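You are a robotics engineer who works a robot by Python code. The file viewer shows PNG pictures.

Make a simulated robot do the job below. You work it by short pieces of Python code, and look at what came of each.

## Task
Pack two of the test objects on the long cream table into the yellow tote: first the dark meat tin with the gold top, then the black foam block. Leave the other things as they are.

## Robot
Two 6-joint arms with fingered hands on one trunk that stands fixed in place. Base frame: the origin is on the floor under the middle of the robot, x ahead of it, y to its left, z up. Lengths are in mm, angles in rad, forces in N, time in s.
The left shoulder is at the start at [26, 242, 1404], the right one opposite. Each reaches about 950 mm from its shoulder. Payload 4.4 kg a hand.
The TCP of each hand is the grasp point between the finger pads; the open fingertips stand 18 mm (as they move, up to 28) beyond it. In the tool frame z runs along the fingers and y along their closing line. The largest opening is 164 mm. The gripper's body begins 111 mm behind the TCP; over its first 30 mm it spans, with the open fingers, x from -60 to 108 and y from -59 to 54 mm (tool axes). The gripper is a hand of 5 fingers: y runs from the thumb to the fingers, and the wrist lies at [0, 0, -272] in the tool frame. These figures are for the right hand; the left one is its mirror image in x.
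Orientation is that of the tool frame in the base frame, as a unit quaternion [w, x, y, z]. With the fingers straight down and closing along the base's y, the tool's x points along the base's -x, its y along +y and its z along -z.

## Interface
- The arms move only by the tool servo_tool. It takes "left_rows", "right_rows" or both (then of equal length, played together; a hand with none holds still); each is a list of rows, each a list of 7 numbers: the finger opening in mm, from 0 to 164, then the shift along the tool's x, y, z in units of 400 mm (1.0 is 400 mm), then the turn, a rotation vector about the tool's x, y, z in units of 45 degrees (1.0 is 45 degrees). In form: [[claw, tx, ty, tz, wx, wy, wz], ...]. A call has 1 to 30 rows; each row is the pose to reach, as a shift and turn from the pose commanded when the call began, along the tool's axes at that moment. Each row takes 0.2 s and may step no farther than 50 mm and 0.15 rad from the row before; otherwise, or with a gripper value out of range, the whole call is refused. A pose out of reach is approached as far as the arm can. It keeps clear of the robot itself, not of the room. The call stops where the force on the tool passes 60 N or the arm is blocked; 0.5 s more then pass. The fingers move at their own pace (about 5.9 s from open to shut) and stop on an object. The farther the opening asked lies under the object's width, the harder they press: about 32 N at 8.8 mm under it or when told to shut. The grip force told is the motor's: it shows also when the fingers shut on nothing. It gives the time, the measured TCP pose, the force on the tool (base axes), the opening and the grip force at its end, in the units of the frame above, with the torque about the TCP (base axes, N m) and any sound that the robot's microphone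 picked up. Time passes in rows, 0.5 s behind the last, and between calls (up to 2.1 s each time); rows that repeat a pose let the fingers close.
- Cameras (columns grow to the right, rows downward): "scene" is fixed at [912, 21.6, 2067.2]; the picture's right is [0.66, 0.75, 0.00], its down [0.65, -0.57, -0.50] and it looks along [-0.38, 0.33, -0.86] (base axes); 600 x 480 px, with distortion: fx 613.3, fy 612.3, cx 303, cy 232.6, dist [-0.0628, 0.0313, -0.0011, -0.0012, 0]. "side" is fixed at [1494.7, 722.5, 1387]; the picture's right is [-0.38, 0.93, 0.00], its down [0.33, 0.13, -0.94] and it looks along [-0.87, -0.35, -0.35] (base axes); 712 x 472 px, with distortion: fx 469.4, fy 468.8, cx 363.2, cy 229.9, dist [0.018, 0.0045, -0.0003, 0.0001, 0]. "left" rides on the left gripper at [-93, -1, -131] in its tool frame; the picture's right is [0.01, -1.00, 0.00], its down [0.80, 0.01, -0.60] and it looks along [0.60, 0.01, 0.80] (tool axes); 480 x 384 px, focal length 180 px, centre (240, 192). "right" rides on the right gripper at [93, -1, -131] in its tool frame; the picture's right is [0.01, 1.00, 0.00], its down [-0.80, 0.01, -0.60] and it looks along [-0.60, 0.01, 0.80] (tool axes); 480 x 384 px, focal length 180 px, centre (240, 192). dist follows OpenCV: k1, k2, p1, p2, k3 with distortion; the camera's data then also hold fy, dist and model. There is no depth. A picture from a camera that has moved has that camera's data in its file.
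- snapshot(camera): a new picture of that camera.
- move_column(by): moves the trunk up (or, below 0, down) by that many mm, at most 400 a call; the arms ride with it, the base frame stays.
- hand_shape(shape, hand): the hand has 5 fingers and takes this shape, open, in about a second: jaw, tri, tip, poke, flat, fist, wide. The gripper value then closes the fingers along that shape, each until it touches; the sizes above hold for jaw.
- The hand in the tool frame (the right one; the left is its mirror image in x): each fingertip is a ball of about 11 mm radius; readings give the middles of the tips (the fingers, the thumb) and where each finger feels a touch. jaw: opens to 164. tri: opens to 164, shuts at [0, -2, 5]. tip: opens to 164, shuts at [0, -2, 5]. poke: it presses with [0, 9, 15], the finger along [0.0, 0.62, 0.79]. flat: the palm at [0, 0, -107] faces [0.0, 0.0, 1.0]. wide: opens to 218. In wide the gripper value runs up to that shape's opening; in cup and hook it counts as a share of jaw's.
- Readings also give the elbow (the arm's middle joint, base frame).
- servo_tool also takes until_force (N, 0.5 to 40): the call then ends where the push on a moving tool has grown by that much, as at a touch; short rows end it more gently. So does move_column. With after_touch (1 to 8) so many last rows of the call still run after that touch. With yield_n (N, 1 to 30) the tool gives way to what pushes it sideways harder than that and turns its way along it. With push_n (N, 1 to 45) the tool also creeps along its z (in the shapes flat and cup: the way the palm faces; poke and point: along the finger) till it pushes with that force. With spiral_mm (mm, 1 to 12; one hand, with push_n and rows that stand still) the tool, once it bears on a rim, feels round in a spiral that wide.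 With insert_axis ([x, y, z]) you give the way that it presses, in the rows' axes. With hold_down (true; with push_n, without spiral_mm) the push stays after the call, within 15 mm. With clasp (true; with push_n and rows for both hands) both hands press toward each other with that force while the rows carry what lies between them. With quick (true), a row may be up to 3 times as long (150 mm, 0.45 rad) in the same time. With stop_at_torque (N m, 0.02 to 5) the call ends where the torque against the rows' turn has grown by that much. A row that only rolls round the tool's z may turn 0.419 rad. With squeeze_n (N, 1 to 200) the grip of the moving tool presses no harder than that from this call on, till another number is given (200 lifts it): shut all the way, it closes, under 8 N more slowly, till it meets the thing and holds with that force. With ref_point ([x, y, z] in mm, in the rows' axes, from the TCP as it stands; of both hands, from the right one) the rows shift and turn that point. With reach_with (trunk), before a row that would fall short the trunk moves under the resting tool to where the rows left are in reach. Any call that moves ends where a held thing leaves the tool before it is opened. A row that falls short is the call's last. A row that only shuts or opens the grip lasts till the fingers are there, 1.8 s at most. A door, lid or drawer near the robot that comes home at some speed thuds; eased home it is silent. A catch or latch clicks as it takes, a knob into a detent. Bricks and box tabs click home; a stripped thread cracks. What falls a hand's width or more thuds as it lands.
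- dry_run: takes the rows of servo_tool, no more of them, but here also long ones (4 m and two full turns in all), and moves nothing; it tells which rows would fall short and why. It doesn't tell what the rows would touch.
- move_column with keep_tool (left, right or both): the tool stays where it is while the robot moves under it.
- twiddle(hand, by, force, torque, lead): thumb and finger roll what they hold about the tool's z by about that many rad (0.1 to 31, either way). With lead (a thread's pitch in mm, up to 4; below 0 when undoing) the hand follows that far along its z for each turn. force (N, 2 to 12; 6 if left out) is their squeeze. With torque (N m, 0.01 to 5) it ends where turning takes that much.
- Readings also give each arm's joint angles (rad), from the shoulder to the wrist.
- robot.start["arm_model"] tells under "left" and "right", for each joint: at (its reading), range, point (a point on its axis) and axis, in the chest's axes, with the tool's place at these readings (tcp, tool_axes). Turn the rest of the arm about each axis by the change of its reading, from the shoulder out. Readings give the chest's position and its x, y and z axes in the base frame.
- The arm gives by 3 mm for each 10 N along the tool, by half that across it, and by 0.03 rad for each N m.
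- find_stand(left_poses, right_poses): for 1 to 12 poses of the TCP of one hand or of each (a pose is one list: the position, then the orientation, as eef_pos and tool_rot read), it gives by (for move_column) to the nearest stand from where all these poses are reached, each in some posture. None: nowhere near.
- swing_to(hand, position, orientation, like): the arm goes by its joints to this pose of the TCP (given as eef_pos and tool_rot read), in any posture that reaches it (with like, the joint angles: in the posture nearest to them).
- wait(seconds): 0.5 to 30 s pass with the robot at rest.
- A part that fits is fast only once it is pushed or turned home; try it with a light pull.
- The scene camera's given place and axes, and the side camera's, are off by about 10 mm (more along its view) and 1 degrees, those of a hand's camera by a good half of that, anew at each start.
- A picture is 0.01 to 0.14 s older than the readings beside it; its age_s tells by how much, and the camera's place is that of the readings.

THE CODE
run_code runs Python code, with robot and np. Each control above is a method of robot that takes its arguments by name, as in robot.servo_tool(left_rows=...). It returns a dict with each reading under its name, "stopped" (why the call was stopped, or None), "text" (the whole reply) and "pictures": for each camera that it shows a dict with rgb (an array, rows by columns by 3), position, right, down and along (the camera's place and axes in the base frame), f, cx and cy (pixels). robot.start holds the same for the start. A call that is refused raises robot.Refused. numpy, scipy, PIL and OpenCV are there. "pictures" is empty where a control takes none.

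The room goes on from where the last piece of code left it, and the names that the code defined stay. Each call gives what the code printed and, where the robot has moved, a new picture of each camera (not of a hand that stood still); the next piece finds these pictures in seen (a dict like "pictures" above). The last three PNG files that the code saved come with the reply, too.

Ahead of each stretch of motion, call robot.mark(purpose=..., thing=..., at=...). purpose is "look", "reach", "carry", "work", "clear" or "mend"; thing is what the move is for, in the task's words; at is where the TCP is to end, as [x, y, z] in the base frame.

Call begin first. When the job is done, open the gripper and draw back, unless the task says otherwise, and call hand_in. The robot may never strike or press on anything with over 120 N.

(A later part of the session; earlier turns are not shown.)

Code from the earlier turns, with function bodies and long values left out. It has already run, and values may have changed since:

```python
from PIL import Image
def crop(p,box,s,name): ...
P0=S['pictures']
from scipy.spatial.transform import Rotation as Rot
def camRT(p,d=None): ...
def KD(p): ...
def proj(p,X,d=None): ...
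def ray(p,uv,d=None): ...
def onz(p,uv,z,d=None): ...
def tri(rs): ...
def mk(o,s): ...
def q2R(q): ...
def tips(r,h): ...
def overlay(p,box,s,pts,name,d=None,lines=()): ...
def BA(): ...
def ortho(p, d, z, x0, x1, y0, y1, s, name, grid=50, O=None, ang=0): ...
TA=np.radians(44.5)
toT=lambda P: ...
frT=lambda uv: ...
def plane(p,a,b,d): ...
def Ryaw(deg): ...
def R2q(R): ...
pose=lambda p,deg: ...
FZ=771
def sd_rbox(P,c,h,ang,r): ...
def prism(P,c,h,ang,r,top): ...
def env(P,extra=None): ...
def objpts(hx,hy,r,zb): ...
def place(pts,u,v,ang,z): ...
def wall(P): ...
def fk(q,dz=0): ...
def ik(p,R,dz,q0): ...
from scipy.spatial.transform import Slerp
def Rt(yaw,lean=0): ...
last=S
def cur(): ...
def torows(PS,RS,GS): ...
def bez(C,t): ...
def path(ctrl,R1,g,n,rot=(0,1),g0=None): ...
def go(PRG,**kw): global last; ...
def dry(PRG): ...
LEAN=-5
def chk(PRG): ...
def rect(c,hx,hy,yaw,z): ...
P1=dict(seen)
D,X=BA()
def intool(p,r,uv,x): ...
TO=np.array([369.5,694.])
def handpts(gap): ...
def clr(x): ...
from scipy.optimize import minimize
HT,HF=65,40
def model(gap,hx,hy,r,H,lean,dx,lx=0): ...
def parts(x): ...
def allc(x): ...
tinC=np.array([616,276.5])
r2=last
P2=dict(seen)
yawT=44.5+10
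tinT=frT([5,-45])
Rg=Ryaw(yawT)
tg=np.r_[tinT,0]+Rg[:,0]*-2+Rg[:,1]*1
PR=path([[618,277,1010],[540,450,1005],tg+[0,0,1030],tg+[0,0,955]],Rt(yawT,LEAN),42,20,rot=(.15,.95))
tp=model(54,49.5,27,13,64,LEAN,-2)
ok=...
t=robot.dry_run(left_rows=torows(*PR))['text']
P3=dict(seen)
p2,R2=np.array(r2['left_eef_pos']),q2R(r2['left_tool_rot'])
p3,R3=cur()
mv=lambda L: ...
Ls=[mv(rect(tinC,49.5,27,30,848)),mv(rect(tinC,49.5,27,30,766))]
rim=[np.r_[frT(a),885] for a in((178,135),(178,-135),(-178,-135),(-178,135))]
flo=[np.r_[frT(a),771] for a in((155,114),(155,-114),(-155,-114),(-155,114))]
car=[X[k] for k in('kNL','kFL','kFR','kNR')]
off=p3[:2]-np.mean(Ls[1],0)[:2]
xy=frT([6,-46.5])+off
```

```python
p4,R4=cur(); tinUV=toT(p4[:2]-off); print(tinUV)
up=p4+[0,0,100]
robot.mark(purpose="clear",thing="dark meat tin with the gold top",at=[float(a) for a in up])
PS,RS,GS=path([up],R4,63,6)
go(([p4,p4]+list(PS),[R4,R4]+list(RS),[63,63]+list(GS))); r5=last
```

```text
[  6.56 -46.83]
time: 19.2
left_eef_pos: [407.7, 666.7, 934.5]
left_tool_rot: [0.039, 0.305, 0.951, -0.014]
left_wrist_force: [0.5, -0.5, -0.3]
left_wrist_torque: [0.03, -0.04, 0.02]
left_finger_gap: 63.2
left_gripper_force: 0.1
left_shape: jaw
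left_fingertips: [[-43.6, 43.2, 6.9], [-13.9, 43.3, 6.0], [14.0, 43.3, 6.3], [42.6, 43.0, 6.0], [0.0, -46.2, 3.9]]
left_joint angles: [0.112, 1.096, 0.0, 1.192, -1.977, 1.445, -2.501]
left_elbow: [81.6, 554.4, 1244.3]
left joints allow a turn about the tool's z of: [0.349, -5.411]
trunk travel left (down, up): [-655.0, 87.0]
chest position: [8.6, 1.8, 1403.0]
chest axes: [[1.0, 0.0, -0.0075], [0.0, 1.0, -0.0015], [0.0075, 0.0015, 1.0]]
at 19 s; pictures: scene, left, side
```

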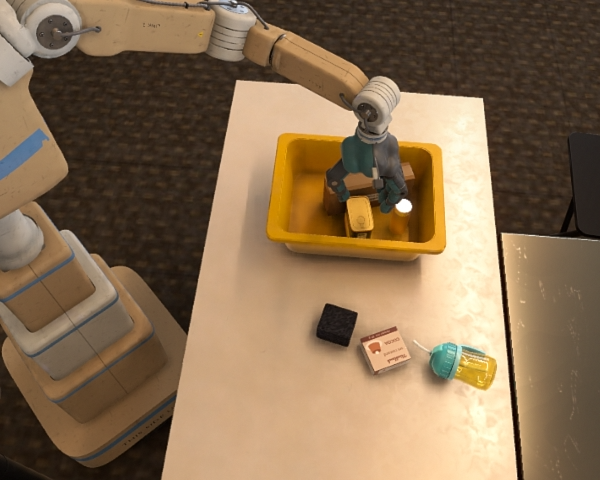

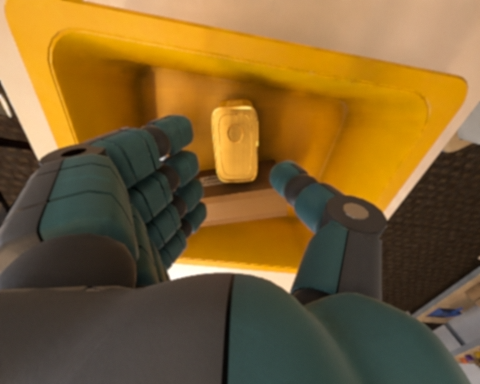

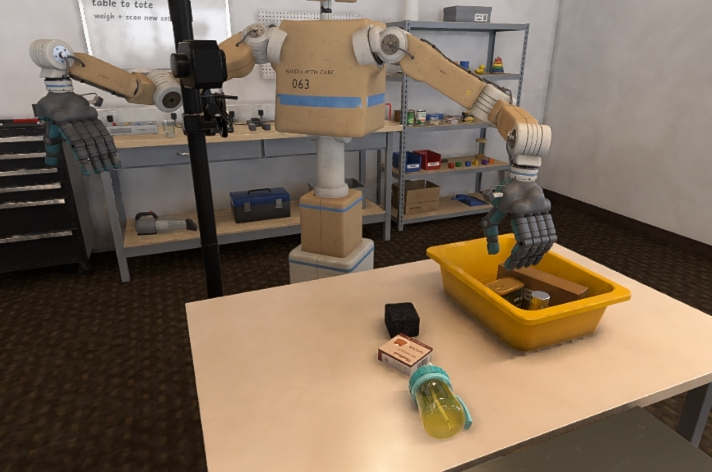

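```python
P5=dict(seen)
a=ortho(P5['left'],D['left'],853,-220,80,-160,60,2.2,None,grid=20,O=TO,ang=TA)
b=ortho(P5['left'],D['left'],771,-220,80,-160,60,2.2,None,grid=20,O=TO,ang=TA)
c=ortho(P5['left'],D['left'],885,-220,80,-160,60,2.2,None,grid=20,O=TO,ang=TA)
d=ortho(P1['scene'],D['scene'],867,-220,80,-160,60,2.2,None,grid=20,O=TO,ang=TA)
Image.fromarray(np.vstack([np.hstack([a,b]),np.hstack([c,d])])).save('a.png')
def fparts(x,op=7):
    fp=model(64+op,37,32,3,HF,x[3],x[4],x[5]); Pf=place(fp,np.array(x[0]),np.array(x[1]),x[2],FZ+HF)
    return env(Pf,(tuple(tinUV),(27,49.5),10,13,FZ+82))-fp[:,3:],Pf,fp
for B in ([(0,0),(0,0),(0,0)],[(-8,8),(-3,3),(0,0)],[(-12,12),(-3,3),(-5,5)]):
  for x0 in ([-77,-60,136],[-108,-38,274],[-100,-60,60],[-90,-55,170]):
    r=minimize(lambda x:-x[-1],np.r_[x0,0,0,0,0],jac=lambda x:np.r_[np.zeros(6),-1],constraints={'type':'ineq','fun':lambda x:fparts(x)[0].ravel()-x[-1]},method='SLSQP',
      bounds=[(-140,80),(-90,90),(-22,300)]+B+[(-20,40)],options={'maxiter':60})
    print(r.x.round(1),fparts(r.x)[0].min(0).round(1),'held',fparts(r.x,-2)[0].min(0).round(1))
```

```text
[-73.7 -63.4 139.5   0.    0.    0.    2.9] [  2.9   2.9 118.    2.9] held [  2.9   0.5 118.5   3. ]
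[-107.6  -32.2  277.8    0.     0.     0.     6.7] [  6.7   6.7 144.3  28.9] held [  6.1   6.7 143.7  28.8]
[-112.3  -62.1   51.6    0.     0.     0.    -5.8] [ -5.8  -5.8 109.5  -1.7] held [ -4.9  -4.8 110.7  -0. ]
[-93.7 -63.7 180.4   0.    0.    0.   -7.1] [ -7.1  19.6 101.8  -7.1] held [ -5.4  19.6 103.5  -5.1]
[-76.9 -61.8 135.9   7.5   3.    0.    4.6] [  4.6   4.6 119.1   4.6] held [  4.6   2.4 119.6   4.8]
[-108.5  -35.5  274.6   -7.6    3.     0.     7.3] [  7.3   7.3 134.4  25.4] held [  6.9   7.3 134.2  24.9]
[-111.9  -62.3   51.5    2.4    3.     0.    -5.8] [ -5.8  -5.8 109.4  -1.9] held [ -4.6  -4.8 110.6  -0.1]
[-93.6 -69.7 178.7   7.    3.    0.   -6.8] [ -6.8  26.4 102.5  -6.8] held [ -5.4  26.4 104.2  -4.7]
[-78.3 -61.1 135.5   7.2   3.   -2.8   5.3] [  5.3   5.3 119.9   5.3] held [  5.3   3.2 120.4   5.4]
[-107.6  -41.7  274.3   -6.     3.    -5.     8.3] [  8.3   8.3 137.6  27.6] held [  7.9   8.3 137.4  27. ]
[-107.9  -58.1   51.4    2.2    3.    -3.5   -5. ] [ -5.   -5.  107.9  -2.4] held [ -3.2  -4.  109.1  -0.9]
[-89.  -70.1 178.9   8.1   3.    2.9  -6.1] [ -6.1  27.1 100.9  -6.1] held [ -5.4  27.1 102.6  -4.7]
at 19 s; pictures: a.png
```

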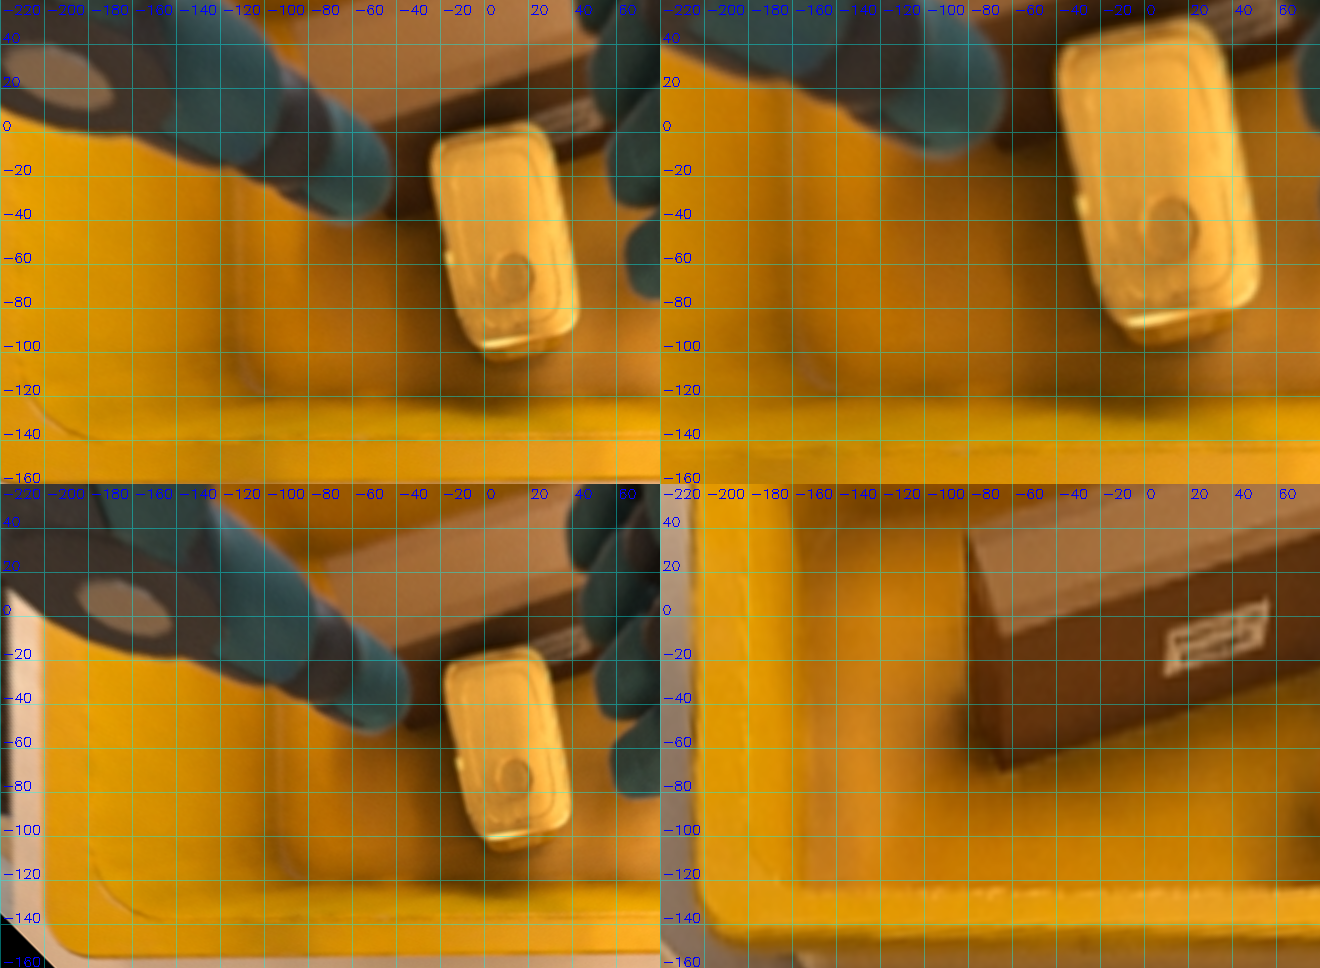

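```python
tinUV=np.array([9.,-47]); fC=np.array([568,454.5]); yF=120.7
PR=path([[450,610,965],np.r_[fC,965],np.r_[fC,865]],Rt(yF,0),98,13,g0=63,rot=(0,.95))
hp=handpts(98); ok=True
for p,R in zip(*PR[:2]):
    Q=p+hp[:,:3]@R.T; Q=np.c_[toT(Q),Q[:,2]]
    c=(np.minimum(prism(Q,(0,-146),(205,11),0,1,885),env(Q)[:,1:].min(1))-hp[:,3]).min(); print(p.round(),round(c),end=' | '); ok&=c>22
t=robot.dry_run(left_rows=torows(*PR))['text']; print(t)
if ok and 'every row' in t:
    robot.mark(purpose="reach",thing="black foam block",at=[568,454.5,806])
    go(PR); r6=last
```

```text
[413. 660. 938.] 55 | [422. 648. 942.] 56 | [435. 630. 947.] 50 | [451. 609. 951.] 50 | [469. 585. 952.] 50 | [489. 558. 951.] 48 | [510. 531. 947.] 42 | [529. 506. 939.] 37 | [546. 484. 926.] 44 | [558. 467. 908.] 55 | [565. 458. 890.] 60 | [568. 455. 874.] 61 | [568. 454. 865.] 60 | every row is in reach
left fingertips at the last pose, as now bent (base frame): [[585.0, 514.0, 860.0], [560.0, 499.0, 860.0], [536.0, 484.0, 860.0], [511.0, 470.0, 860.0], [593.0, 415.0, 864.0]]
time: 22.7
left_eef_pos: [569.9, 454.3, 867.4]
left_tool_rot: [0.002, -0.266, 0.964, -0.001]
left_wrist_force: [-0.5, 0.5, 0.4]
left_wrist_torque: [0.0, -0.02, 0.01]
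left_finger_gap: 95.4
left_gripper_force: 0.1
left_shape: jaw
left_fingertips: [[-42.5, 60.0, 5.2], [-14.1, 59.9, 5.8], [13.2, 60.4, 6.1], [42.5, 60.9, 6.0], [0.5, -63.3, 2.2]]
left_joint angles: [0.548, 0.529, 0.0, 1.0, -2.648, 1.583, -1.152]
left_elbow: [235.8, 400.7, 1164.1]
left joints allow a turn about the tool's z of: [1.745, -4.189]
trunk travel left (down, up): [-655.0, 87.0]
chest position: [9.8, -0.5, 1403.2]
chest axes: [[1.0, 0.0, -0.0089], [0.0, 1.0, 0.0], [0.0089, 0.0, 1.0]]
at 23 s; pictures: scene, left, side
```

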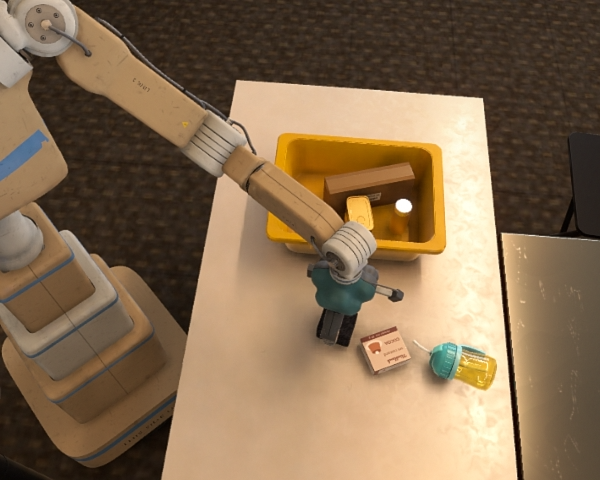

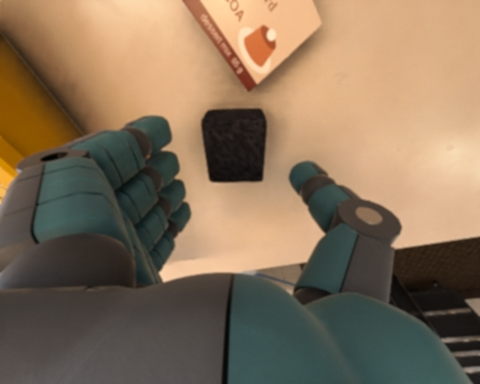

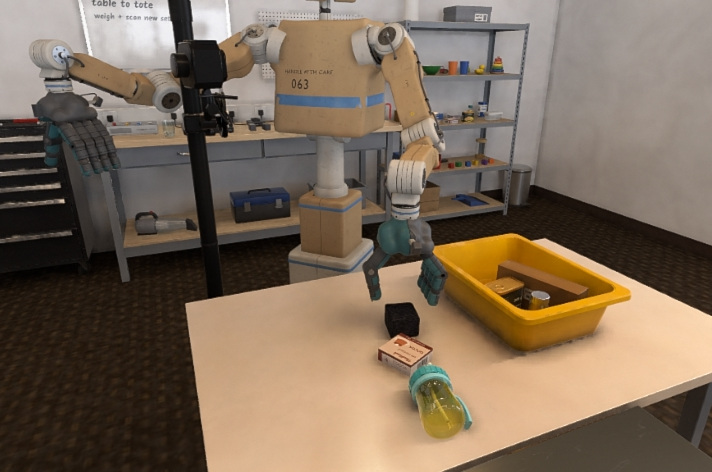

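```python
P6=dict(seen)
overlay(P6['left'],(160,70,320,210),6,[X['cA']],'a.png',D['left'],[rect(fC,37,32,yF,817),rect(fC,37,32,yF,766)])
im=np.array(Image.open('a.png')); Image.fromarray((255*(im/255)**.6).astype(np.uint8)).save('a.png')
```

```text
at 23 s; pictures: a.png
```

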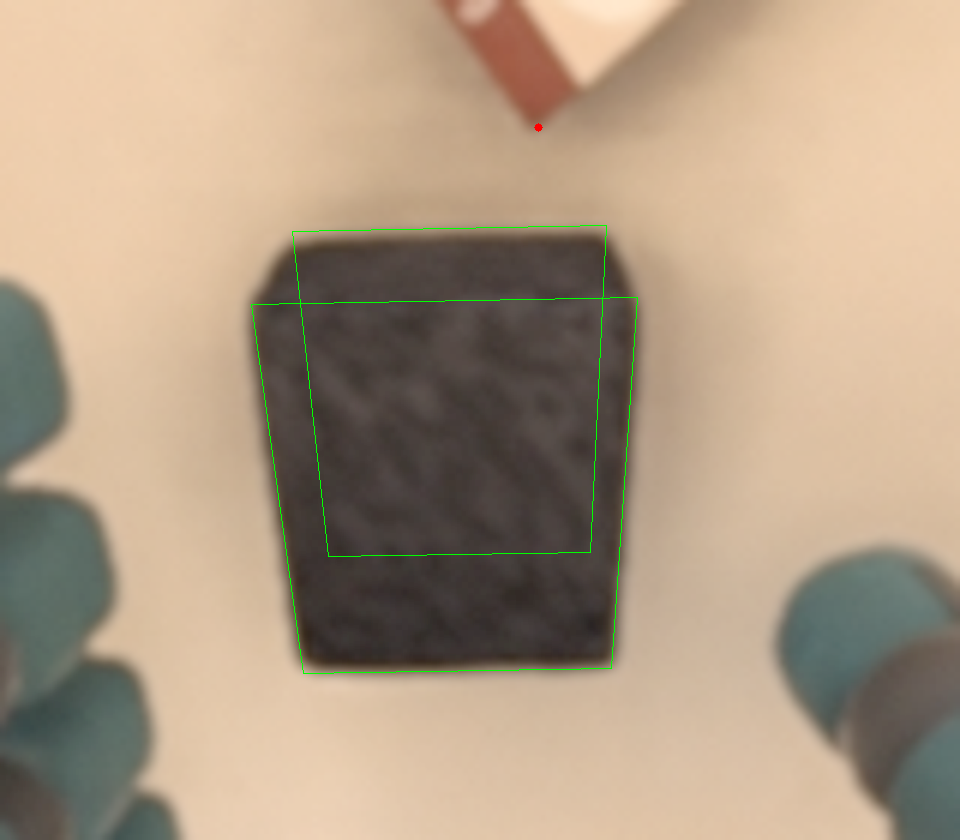

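```python
PS,RS,GS=path([np.r_[fC,806]],Rt(yF,0),78,6,g0=96)
go((list(PS)+[PS[-1]]*2,list(RS)+[RS[-1]]*2,list(GS)+[54,54]),squeeze_n=14); r7=last
```

```text
time: 26.6
left_eef_pos: [570.0, 456.7, 803.4]
left_tool_rot: [0.0, -0.265, 0.964, 0.0]
left_wrist_force: [-0.3, 0.9, 0.4]
left_mean force: [-0.06, -0.24, -0.13]
left_wrist_torque: [-0.01, 0.02, 0.0]
left_finger_gap: 53.1
left_gripper_force: 0.8
left_shape: jaw
left_fingertips: [[-43.5, 37.2, 6.0], [-13.7, 36.6, 6.1], [13.8, 37.7, 6.5], [42.9, 37.0, 6.4], [0.3, -42.6, 3.6]]
left_joint angles: [0.602, 0.476, 0.0, 0.726, -2.686, 1.379, -1.232]
left_elbow: [253.7, 379.0, 1169.4]
left joints allow a turn about the tool's z of: [1.745, -4.189]
trunk travel left (down, up): [-655.0, 87.0]
chest position: [9.8, -0.5, 1403.2]
chest axes: [[1.0, 0.0, -0.0089], [0.0, 1.0, 0.0001], [0.0089, -0.0001, 1.0]]
at 27 s; pictures: scene, left, side
```

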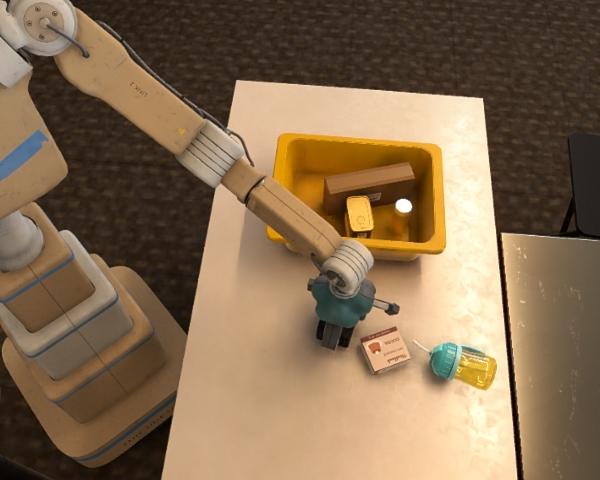

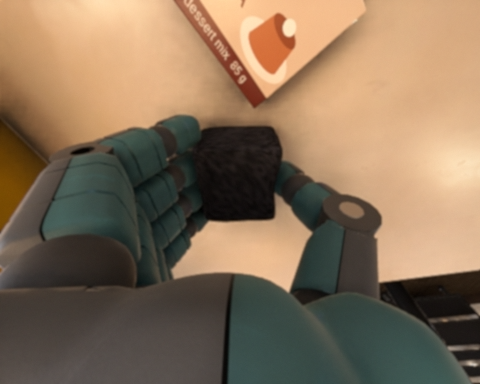

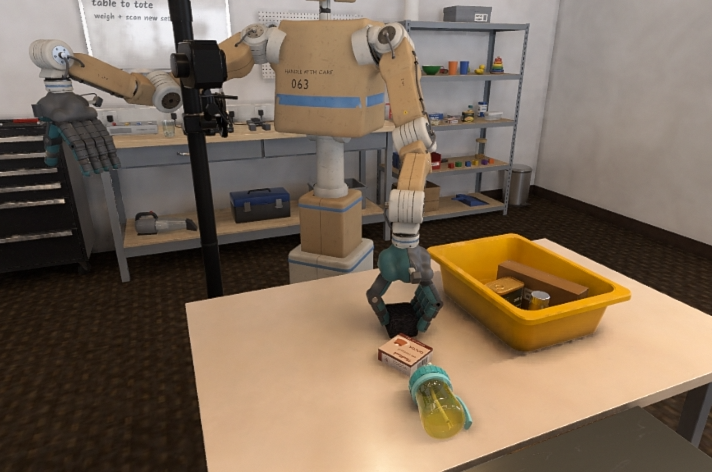

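```python
P7=dict(seen)
def gam(n): im=np.array(Image.open(n)); Image.fromarray((255*(im/255)**.55).astype(np.uint8)).save(n)
overlay(P7['left'],(150,95,330,245),6,tips(last,'left'),'a.png',D['left'],[rect(fC,37,32,yF,817),rect(fC,37,32,yF,766)]); gam('a.png')
overlay(P7['side'],(355,270,455,350),9,tips(last,'left'),'b.png',D['side']); gam('b.png')
```

```text
at 27 s; pictures: a.png, b.png
```

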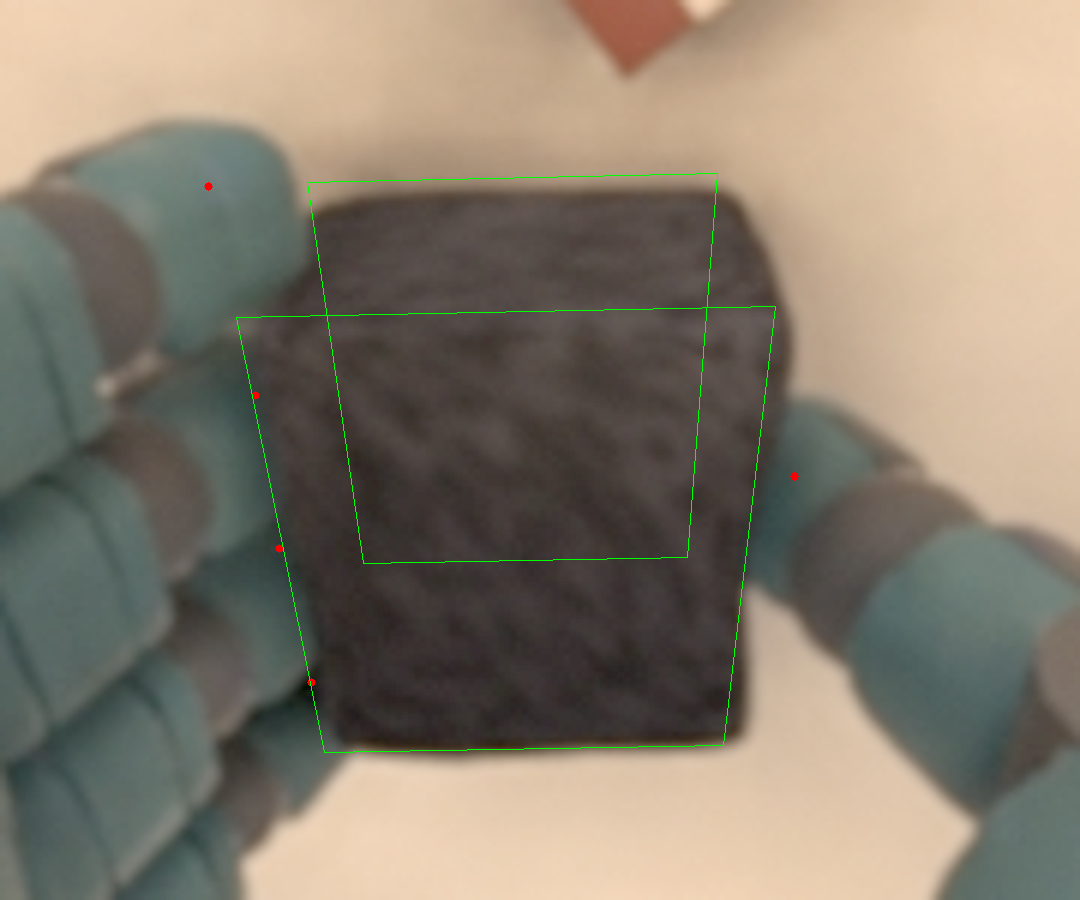

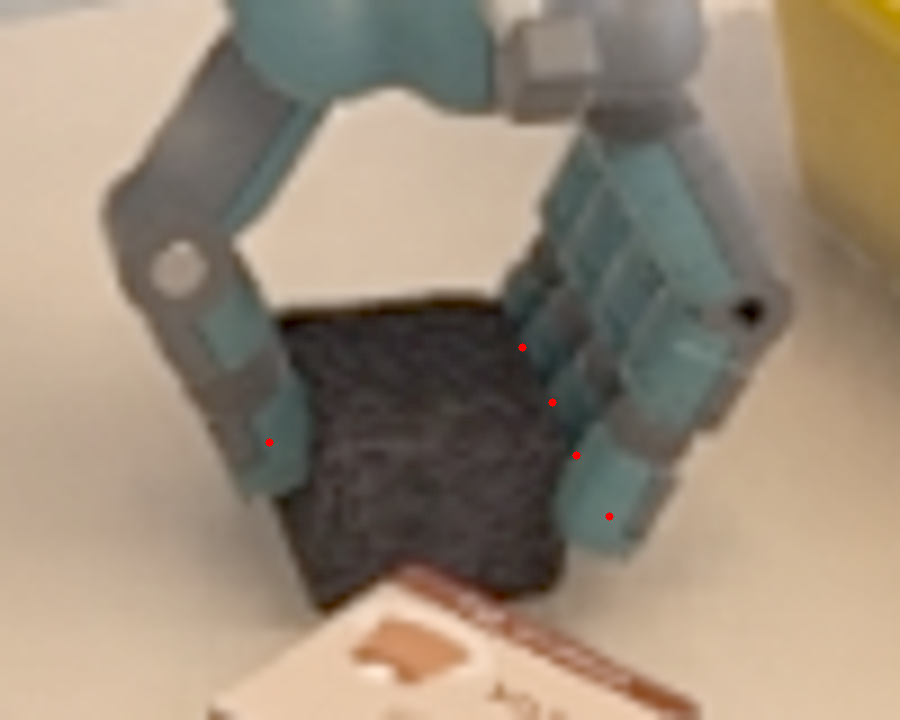

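```python
p,R=cur(); go(([p],[R],[44])); r8=last
p,R=cur(); y0=np.degrees(np.arctan2(R[1,1],R[0,1])); yE=44.5+276
fT=frT([-109,-34]); tg=np.r_[fT,0]+Ryaw(yE)[:,1]*3
N=29
PS,_,GS=path([p+[0,0,190],[470,510,965],tg+[0,0,995],tg+[0,0,925]],R,44,N)
w=np.r_[0,0,.25,.6,np.ones(N-7),.8,.5,.2]; cw=np.cumsum(w)/w.sum()
RS=[Ryaw(y0+(yE-y0)*c) for c in cw]; PR=(PS,RS,GS)
fp=model(50,37,34,3,38,0,0); ok=True
for p,R in zip(PS,RS):
    uv=toT(p); ang=np.degrees(np.arctan2(R[1,1],R[0,1]))-44.5
    Q=place(fp,np.array(uv[0]),np.array(uv[1]),ang,p[2])
    c=(np.min([prism(Q,(0,-146),(205,11),0,1,885),prism(Q,(-192,0),(13,155),0,1,885),env(Q)[:,1:].min(1)],0)-fp[:,3]).min(); print(p.round(),round(c),end=' | '); ok&=c>15
print('turn per row',np.radians(yE-y0)/w.sum())
t=robot.dry_run(left_rows=torows(*PR))['text']; print(t)
if ok and 'every row' in t and last['left_gripper_force']>1.2:
    robot.mark(purpose="carry",thing="black foam block",at=[float(tg[0]),float(tg[1]),809])
    go(PR); r9=last
```

```text
time: 27.5
left_eef_pos: [570.0, 456.8, 803.3]
left_tool_rot: [0.0, -0.265, 0.964, 0.0]
left_wrist_force: [0.3, 0.1, -0.5]
left_mean force: [-0.1, 0.45, 0.11]
left_wrist_torque: [0.02, 0.02, -0.01]
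left_finger_gap: 46.0
left_gripper_force: 13.0
left_shape: jaw
left_fingertips: [[-43.0, 33.1, 6.3], [-14.1, 33.1, 5.9], [14.3, 33.3, 6.3], [42.7, 32.3, 7.0], [0.0, -36.5, 2.5]]
left_joint angles: [0.602, 0.476, 0.0, 0.726, -2.686, 1.379, -1.232]
left_elbow: [253.7, 379.0, 1169.4]
left joints allow a turn about the tool's z of: [1.745, -4.189]
trunk travel left (down, up): [-655.0, 87.0]
chest position: [9.9, -0.5, 1403.2]
chest axes: [[1.0, 0.0, -0.009], [0.0, 1.0, 0.0001], [0.009, -0.0001, 1.0]]
[570. 457. 808.] 61 | [570. 457. 814.] 60 | [570. 457. 822.] 61 | [569. 457. 832.] 63 | [568. 458. 843.] 67 | [566. 459. 856.] 64 | [564. 460. 870.] 63 | [560. 462. 885.] 63 | [554. 466. 900.] 63 | [545. 470. 915.] 61 | [534. 476. 929.] 57 | [521. 483. 941.] 54 | [505. 491. 951.] 45 | [489. 500. 958.] 40 | [472. 509. 963.] 38 | [454. 519. 967.] 41 | [437. 528. 969.] 43 | [420. 537. 970.] 44 | [403. 546. 970.] 44 | [388. 554. 969.] 43 | [373. 562. 968.] 42 | [359. 569. 965.] 40 | [347. 576. 961.] 41 | [337. 581. 956.] 44 | [328. 586. 950.] 40 | [323. 589. 943.] 35 | [319. 591. 936.] 28 | [318. 591. 929.] 23 | [318. 591. 925.] 19 | turn per row 0.14318046781585267
left hand would fall short: row 26, 27, 28, 29 (row 26: joint 6 at its end (1 is at the shoulder); short by 2.0 mm and 0.96 rad; another posture of the arm reaches the last pose; with reach_with the robot looks for a place from which the rows are in reach)
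left fingertips at the last pose, as now bent (base frame): [[314.0, 536.0, 920.0], [332.0, 558.0, 920.0], [350.0, 580.0, 920.0], [369.0, 602.0, 919.0], [288.0, 613.0, 923.0]]
at 28 s; pictures: scene, left, side
```

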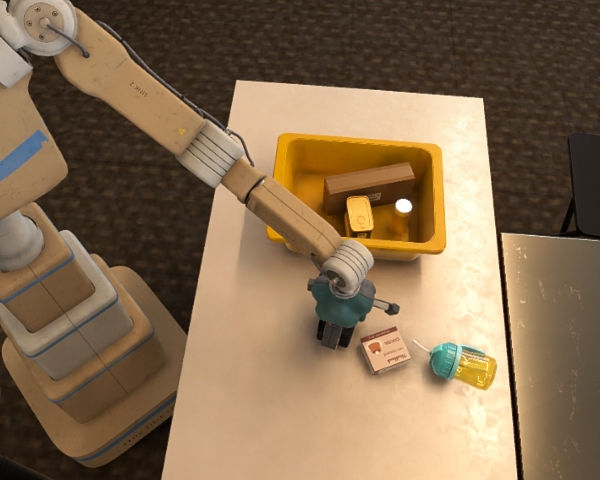

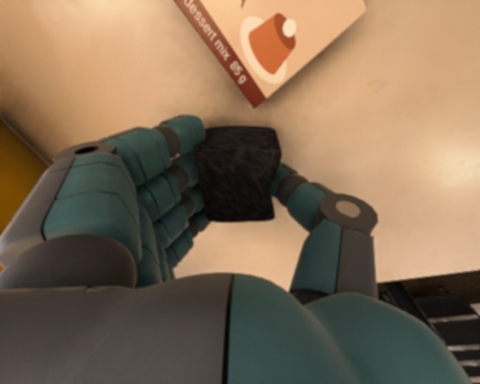

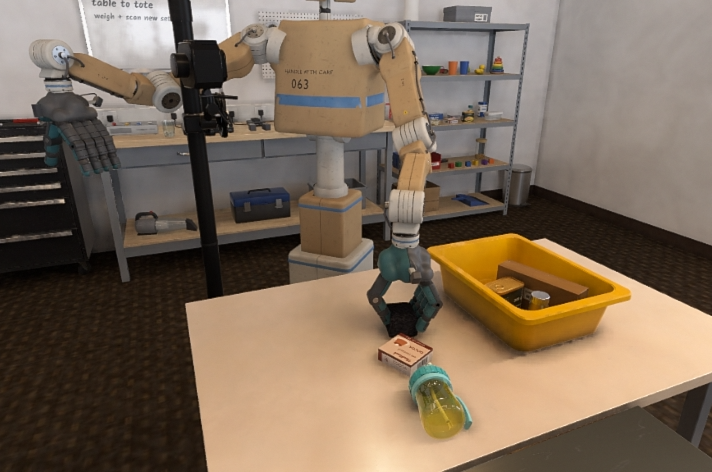

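```python
print(np.array(torows(*PR))[23:27])
def torows(PS,RS,GS):
    p0,R0=cur(); rows=[]; prev=np.zeros(3)
    for p,R,g in zip(PS,RS,GS):
        v=Rot.from_matrix(R0.T@R).as_rotvec(); n=np.linalg.norm(v)
        if n>1:
            alt=v*(1-2*np.pi/n)
            if np.linalg.norm(alt-prev)<np.linalg.norm(v-prev): v=alt
        prev=v; rows.append([float(g),*map(float,R0.T@(p-p0)/400),*map(float,v/(np.pi/4))])
    return rows
rows=torows(*PR)
t=robot.dry_run(left_rows=torows(list(PR[0])+[tg+[0,0,800]],list(PR[1])+[PR[1][-1]],[44]*30))['text']; print(t)
if 'every row' in t:
    robot.mark(purpose="carry",thing="black foam block",at=[float(tg[0]),float(tg[1]),809])
    go(PR); r9=last
```

```text
[[44.    0.34  0.57 -0.38 -0.   -0.   -3.8 ]
 [44.    0.35  0.59 -0.37 -0.   -0.   -3.98]
 [44.    0.36  0.6  -0.35  0.    0.    3.83]
 [44.    0.37  0.61 -0.33  0.    0.    3.69]]
every row is in reach
left fingertips at the last pose, as now bent (base frame): [[314.0, 536.0, 795.0], [333.0, 558.0, 795.0], [350.0, 580.0, 795.0], [369.0, 602.0, 794.0], [288.0, 613.0, 798.0]]
time: 33.8
left_eef_pos: [314.7, 591.4, 925.9]
left_tool_rot: [0.002, 0.905, 0.426, 0.003]
left_wrist_force: [0.1, -0.2, -0.3]
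left_wrist_torque: [0.02, -0.02, 0.01]
left_finger_gap: 43.4
left_gripper_force: 3.6
left_shape: jaw
left_fingertips: [[-43.5, 32.2, 6.8], [-13.6, 31.7, 7.0], [13.5, 31.9, 7.5], [43.3, 32.1, 7.1], [-0.2, -37.5, 3.3]]
left_joint angles: [-0.258, 1.211, 0.0, 1.689, -1.944, 1.353, 2.485]
left_elbow: [-12.6, 574.1, 1279.5]
left joints allow a turn about the tool's z of: [5.411, -0.524]
trunk travel left (down, up): [-655.0, 87.0]
chest position: [7.7, 1.5, 1403.3]
chest axes: [[1.0, 0.0, -0.0068], [0.0, 1.0, -0.0013], [0.0068, 0.0013, 1.0]]
at 34 s; pictures: scene, left, side
```

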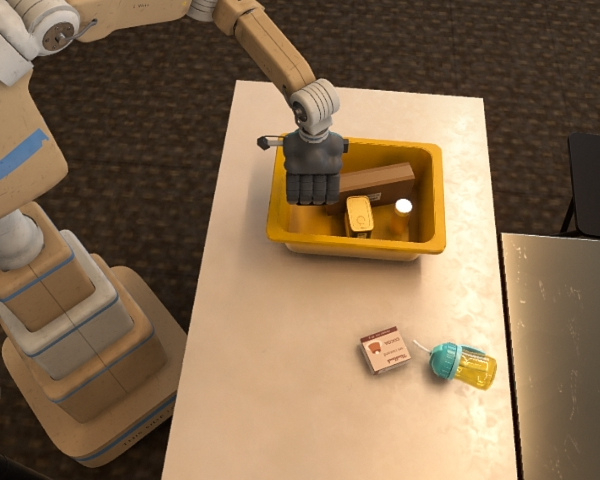

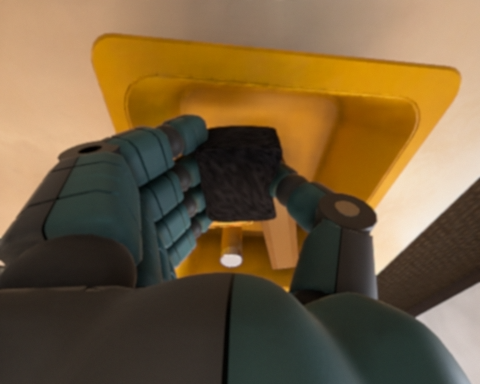

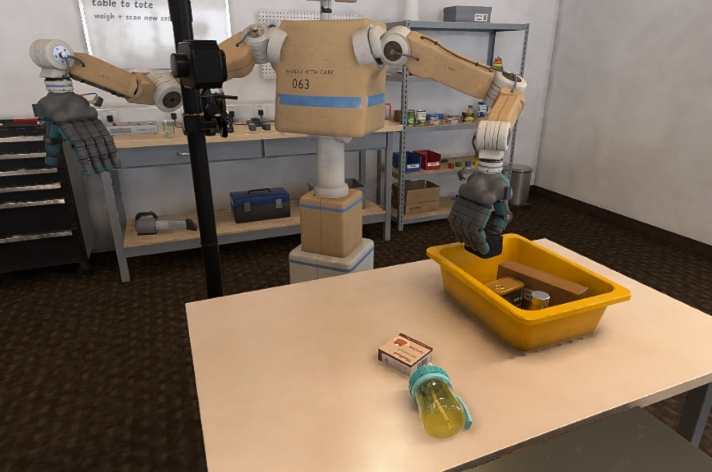

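```python
P9=dict(seen); p9,R9=cur(); p7,R7=np.array(r8['left_eef_pos']),q2R(r8['left_tool_rot'])
fC2=fC+Ryaw(yF)[:2,1]*-2
mv=lambda L:[p9+R9@R7.T@(a-p7) for a in L]
Ls=[mv(rect(fC2,37,32,yF,817)),mv(rect(fC2,37,32,yF,766))]
overlay(P9['left'],(60,10,480,300),3,[X['cap']],'a.png',D['left'],Ls+[rim,flo,car])
overlay(P9['side'],(420,170,560,320),6,tips(last,'left'),'b.png',D['side'],Ls+[car]); gam('b.png')
fo=R7.T@(np.r_[fC2,p7[2]]-p7); print('block in tool',fo, 'uv',toT(np.mean(Ls[1],0)))
HF=37.5
def wall(P):
    f=np.clip((P[...,2]-FZ)/(885-FZ),0,1); h=np.stack([157+22*f,116+20*f],-1)
    q=abs(P[...,:2])-(h-28); s=-(np.linalg.norm(np.maximum(q,0),axis=-1)+np.minimum(q.max(-1),0)-28)
    dz=P[...,2]-885
    return np.where(dz>0,np.hypot(np.maximum(s,0),dz),s)
def fc(x):
    h=np.vstack([handpts(72),handpts(44)]); h[:,:2]-=fo[:2]; fp=np.vstack([h,objpts(37,32,3,HF)])
    return env(place(fp,np.array(x[0]),np.array(x[1]),x[2],FZ+HF),(tuple(tinUV),(27,49.5),10,13,FZ+82))-fp[:,3:]
r=minimize(lambda x:-x[-1],[-109,-34,276,0],constraints={'type':'ineq','fun':lambda x:fc(x).ravel()-x[-1]},method='SLSQP')
print(r.x,fc(r.x).min(0)); print(fc([-109,-34,276]).min(0))
```

```text
block in tool [ 2.9  -2.95  0.  ] uv [-108.26  -31.75]
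[-107.32  -28.31  282.48    7.22] [  7.22   7.22 139.5   27.27]
[  0.69   7.88 148.9   37.55]
at 34 s; pictures: a.png, b.png
```

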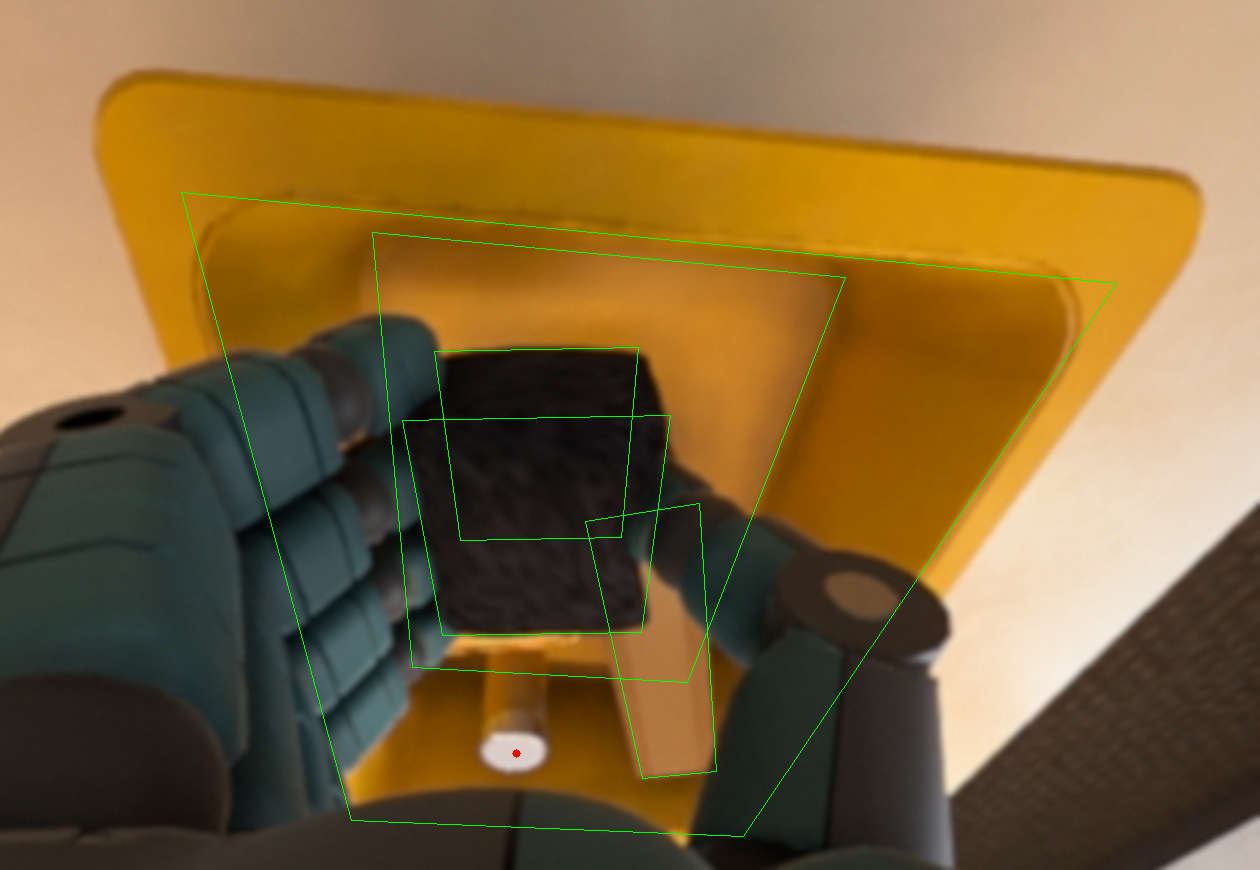

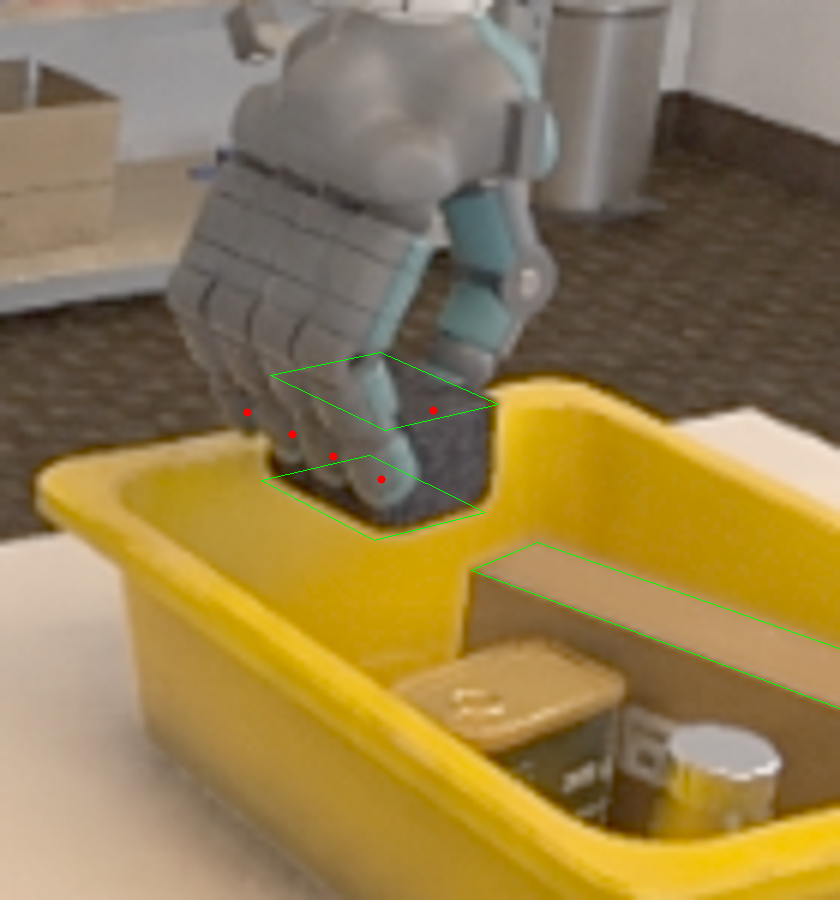

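```python
RE=Ryaw(44.5+281.5); e=np.r_[frT([-108,-29]),0]-RE@fo
zs=np.array([919,910,899,886,872,858,844,832,822,814,808]); f=np.clip(np.arange(1,12)/2.5,0,1)
PS=[np.r_[p9[:2]+(e[:2]-p9[:2])*a,z] for a,z in zip(f,zs)]
RS=Slerp([0,1],Rot.from_matrix([R9,RE]))(f).as_matrix()
go((PS,RS,[44]*11),until_force=4); r10=last
p,R=cur(); uv=toT(p+R@fo); ang=np.degrees(np.arctan2(R[1,1],R[0,1]))-44.5; print(e,uv,ang,fc([*uv,ang]).min(0))
```

```text
time: 39.5
left_eef_pos: [313.6, 591.2, 808.5]
left_tool_rot: [0.0, 0.884, 0.467, -0.003]
left_wrist_force: [0.0, 0.0, -1.0]
left_wrist_torque: [0.01, 0.03, 0.0]
left_finger_gap: 45.8
left_gripper_force: 5.9
left_shape: jaw
left_fingertips: [[-42.6, 32.2, 5.6], [-13.5, 32.5, 6.0], [14.4, 31.5, 5.9], [43.1, 31.3, 6.2], [0.1, -39.2, 3.1]]
left_joint angles: [-0.143, 0.887, 0.0, 1.415, -2.227, 1.339, 2.375]
left_elbow: [6.4, 515.4, 1177.6]
left joints allow a turn about the tool's z of: [5.236, -0.524]
trunk travel left (down, up): [-655.0, 87.0]
chest position: [7.8, 1.1, 1403.3]
chest axes: [[1.0, 0.0, -0.0069], [0.0, 1.0, -0.001], [0.0069, 0.001, 1.0]]
[313.63 593.56   0.  ] [-109.66  -30.68] -78.80718177930547 [  3.88   9.6  143.89  31.56]
at 39 s; pictures: scene, left, side
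```

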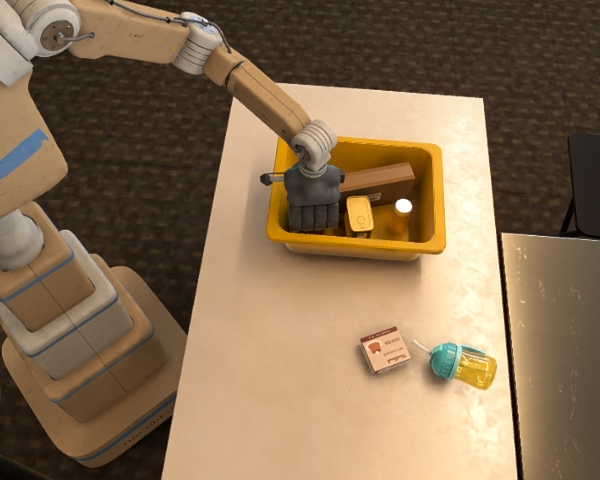

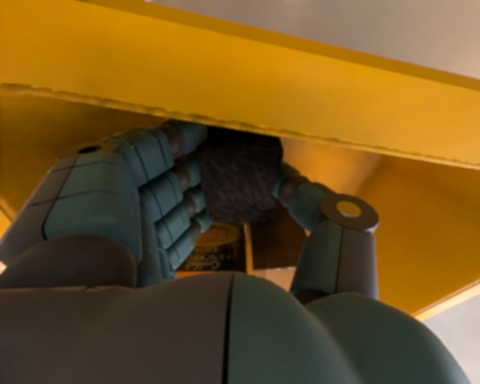

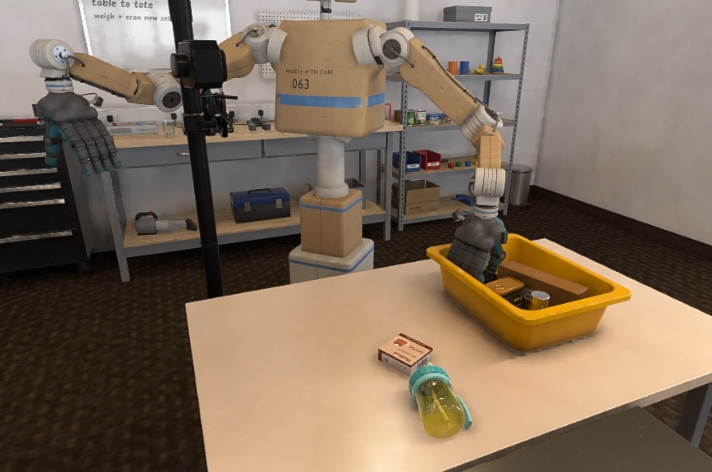

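```python
p,R=cur(); pa=p+R[:,1]*-2.5+R[:,0]*1; up=pa+[0,0,215]
robot.mark(purpose="clear",thing="black foam block",at=[float(a) for a in up])
PS,RS,GS=path([up],R,74,11)
op=[p+(pa-p)*a for a in (.2,.4,.6,.8,1,1,1)]
PR=(op+list(PS),[R]*7+list(RS),[51,57,63,69,74,74,74]+list(GS))
t=robot.dry_run(left_rows=torows(*PR))['text']; print(t)
if 'every row' in t: go(PR); r11=last
```

```text
every row is in reach
left fingertips at the last pose, as now bent (base frame): [[315.0, 541.0, 1017.0], [331.0, 565.0, 1016.0], [347.0, 588.0, 1016.0], [363.0, 612.0, 1016.0], [280.0, 616.0, 1020.0]]
time: 44.4
left_eef_pos: [314.4, 592.8, 1021.6]
left_tool_rot: [0.0, 0.884, 0.467, -0.004]
left_wrist_force: [-0.9, -1.0, 1.2]
left_wrist_torque: [-0.02, 0.0, 0.02]
left_finger_gap: 73.0
left_gripper_force: 0.1
left_shape: jaw
left_fingertips: [[-43.1, 47.8, 6.2], [-13.8, 47.7, 5.7], [14.1, 48.2, 6.2], [43.0, 48.1, 5.9], [-0.1, -50.8, 2.9]]
left_joint angles: [-0.419, 1.651, 0.0, 1.796, -1.557, 1.159, 2.656]
left_elbow: [7.8, 597.5, 1427.2]
left joints allow a turn about the tool's z of: [5.585, -0.349]
trunk travel left (down, up): [-655.0, 87.0]
chest position: [7.9, 1.4, 1403.3]
chest axes: [[1.0, 0.0, -0.0069], [0.0, 1.0, -0.0012], [0.0069, 0.0012, 1.0]]
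at 44 s; pictures: scene, left, side
```

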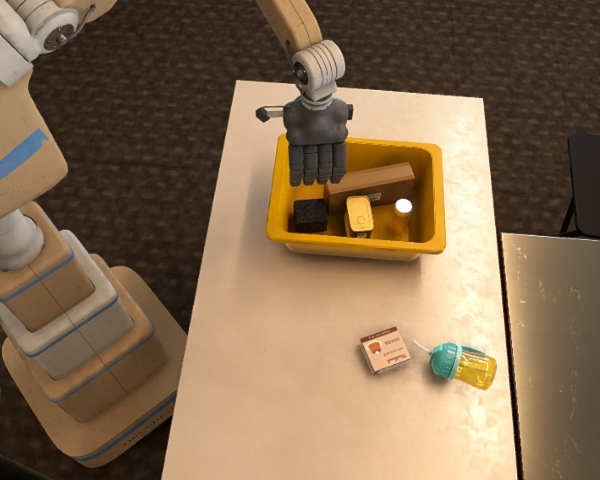

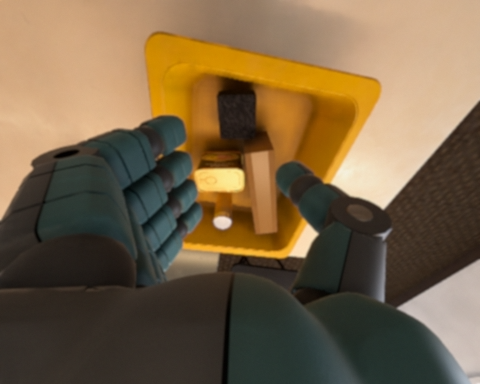

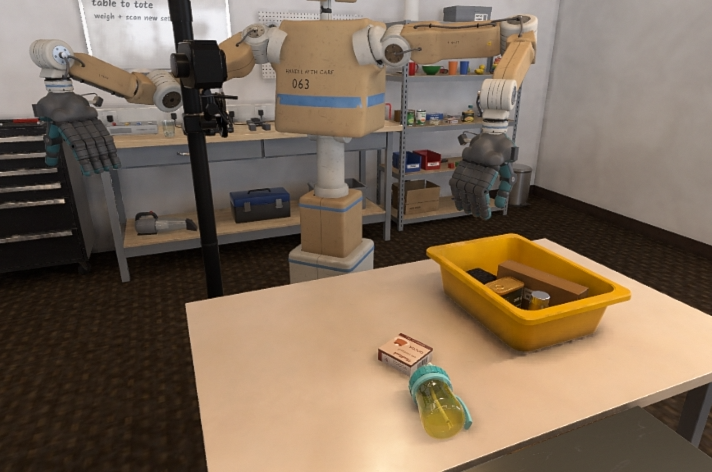

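```python
PE=dict(seen); c=frT([-109.5,-29]); Ls=[rect(c,37,32,325.7,822),rect(frT(tinUV),49.5,27,54.5,853),car,rim]
overlay(PE['side'],(420,220,640,360),5,[X['cap']],'a.png',D['side'],Ls); gam('a.png')
overlay(PE['left'],(140,20,390,270),4,[X['cap']],'b.png',D['left'],Ls); gam('b.png')
Image.fromarray(np.hstack([P0['scene']['rgb'][110:430,250:520],PE['scene']['rgb'][110:430,250:520]])).resize((1350,800),Image.BICUBIC).save('c.png')
```

```text
at 44 s; pictures: a.png, b.png, c.png
```

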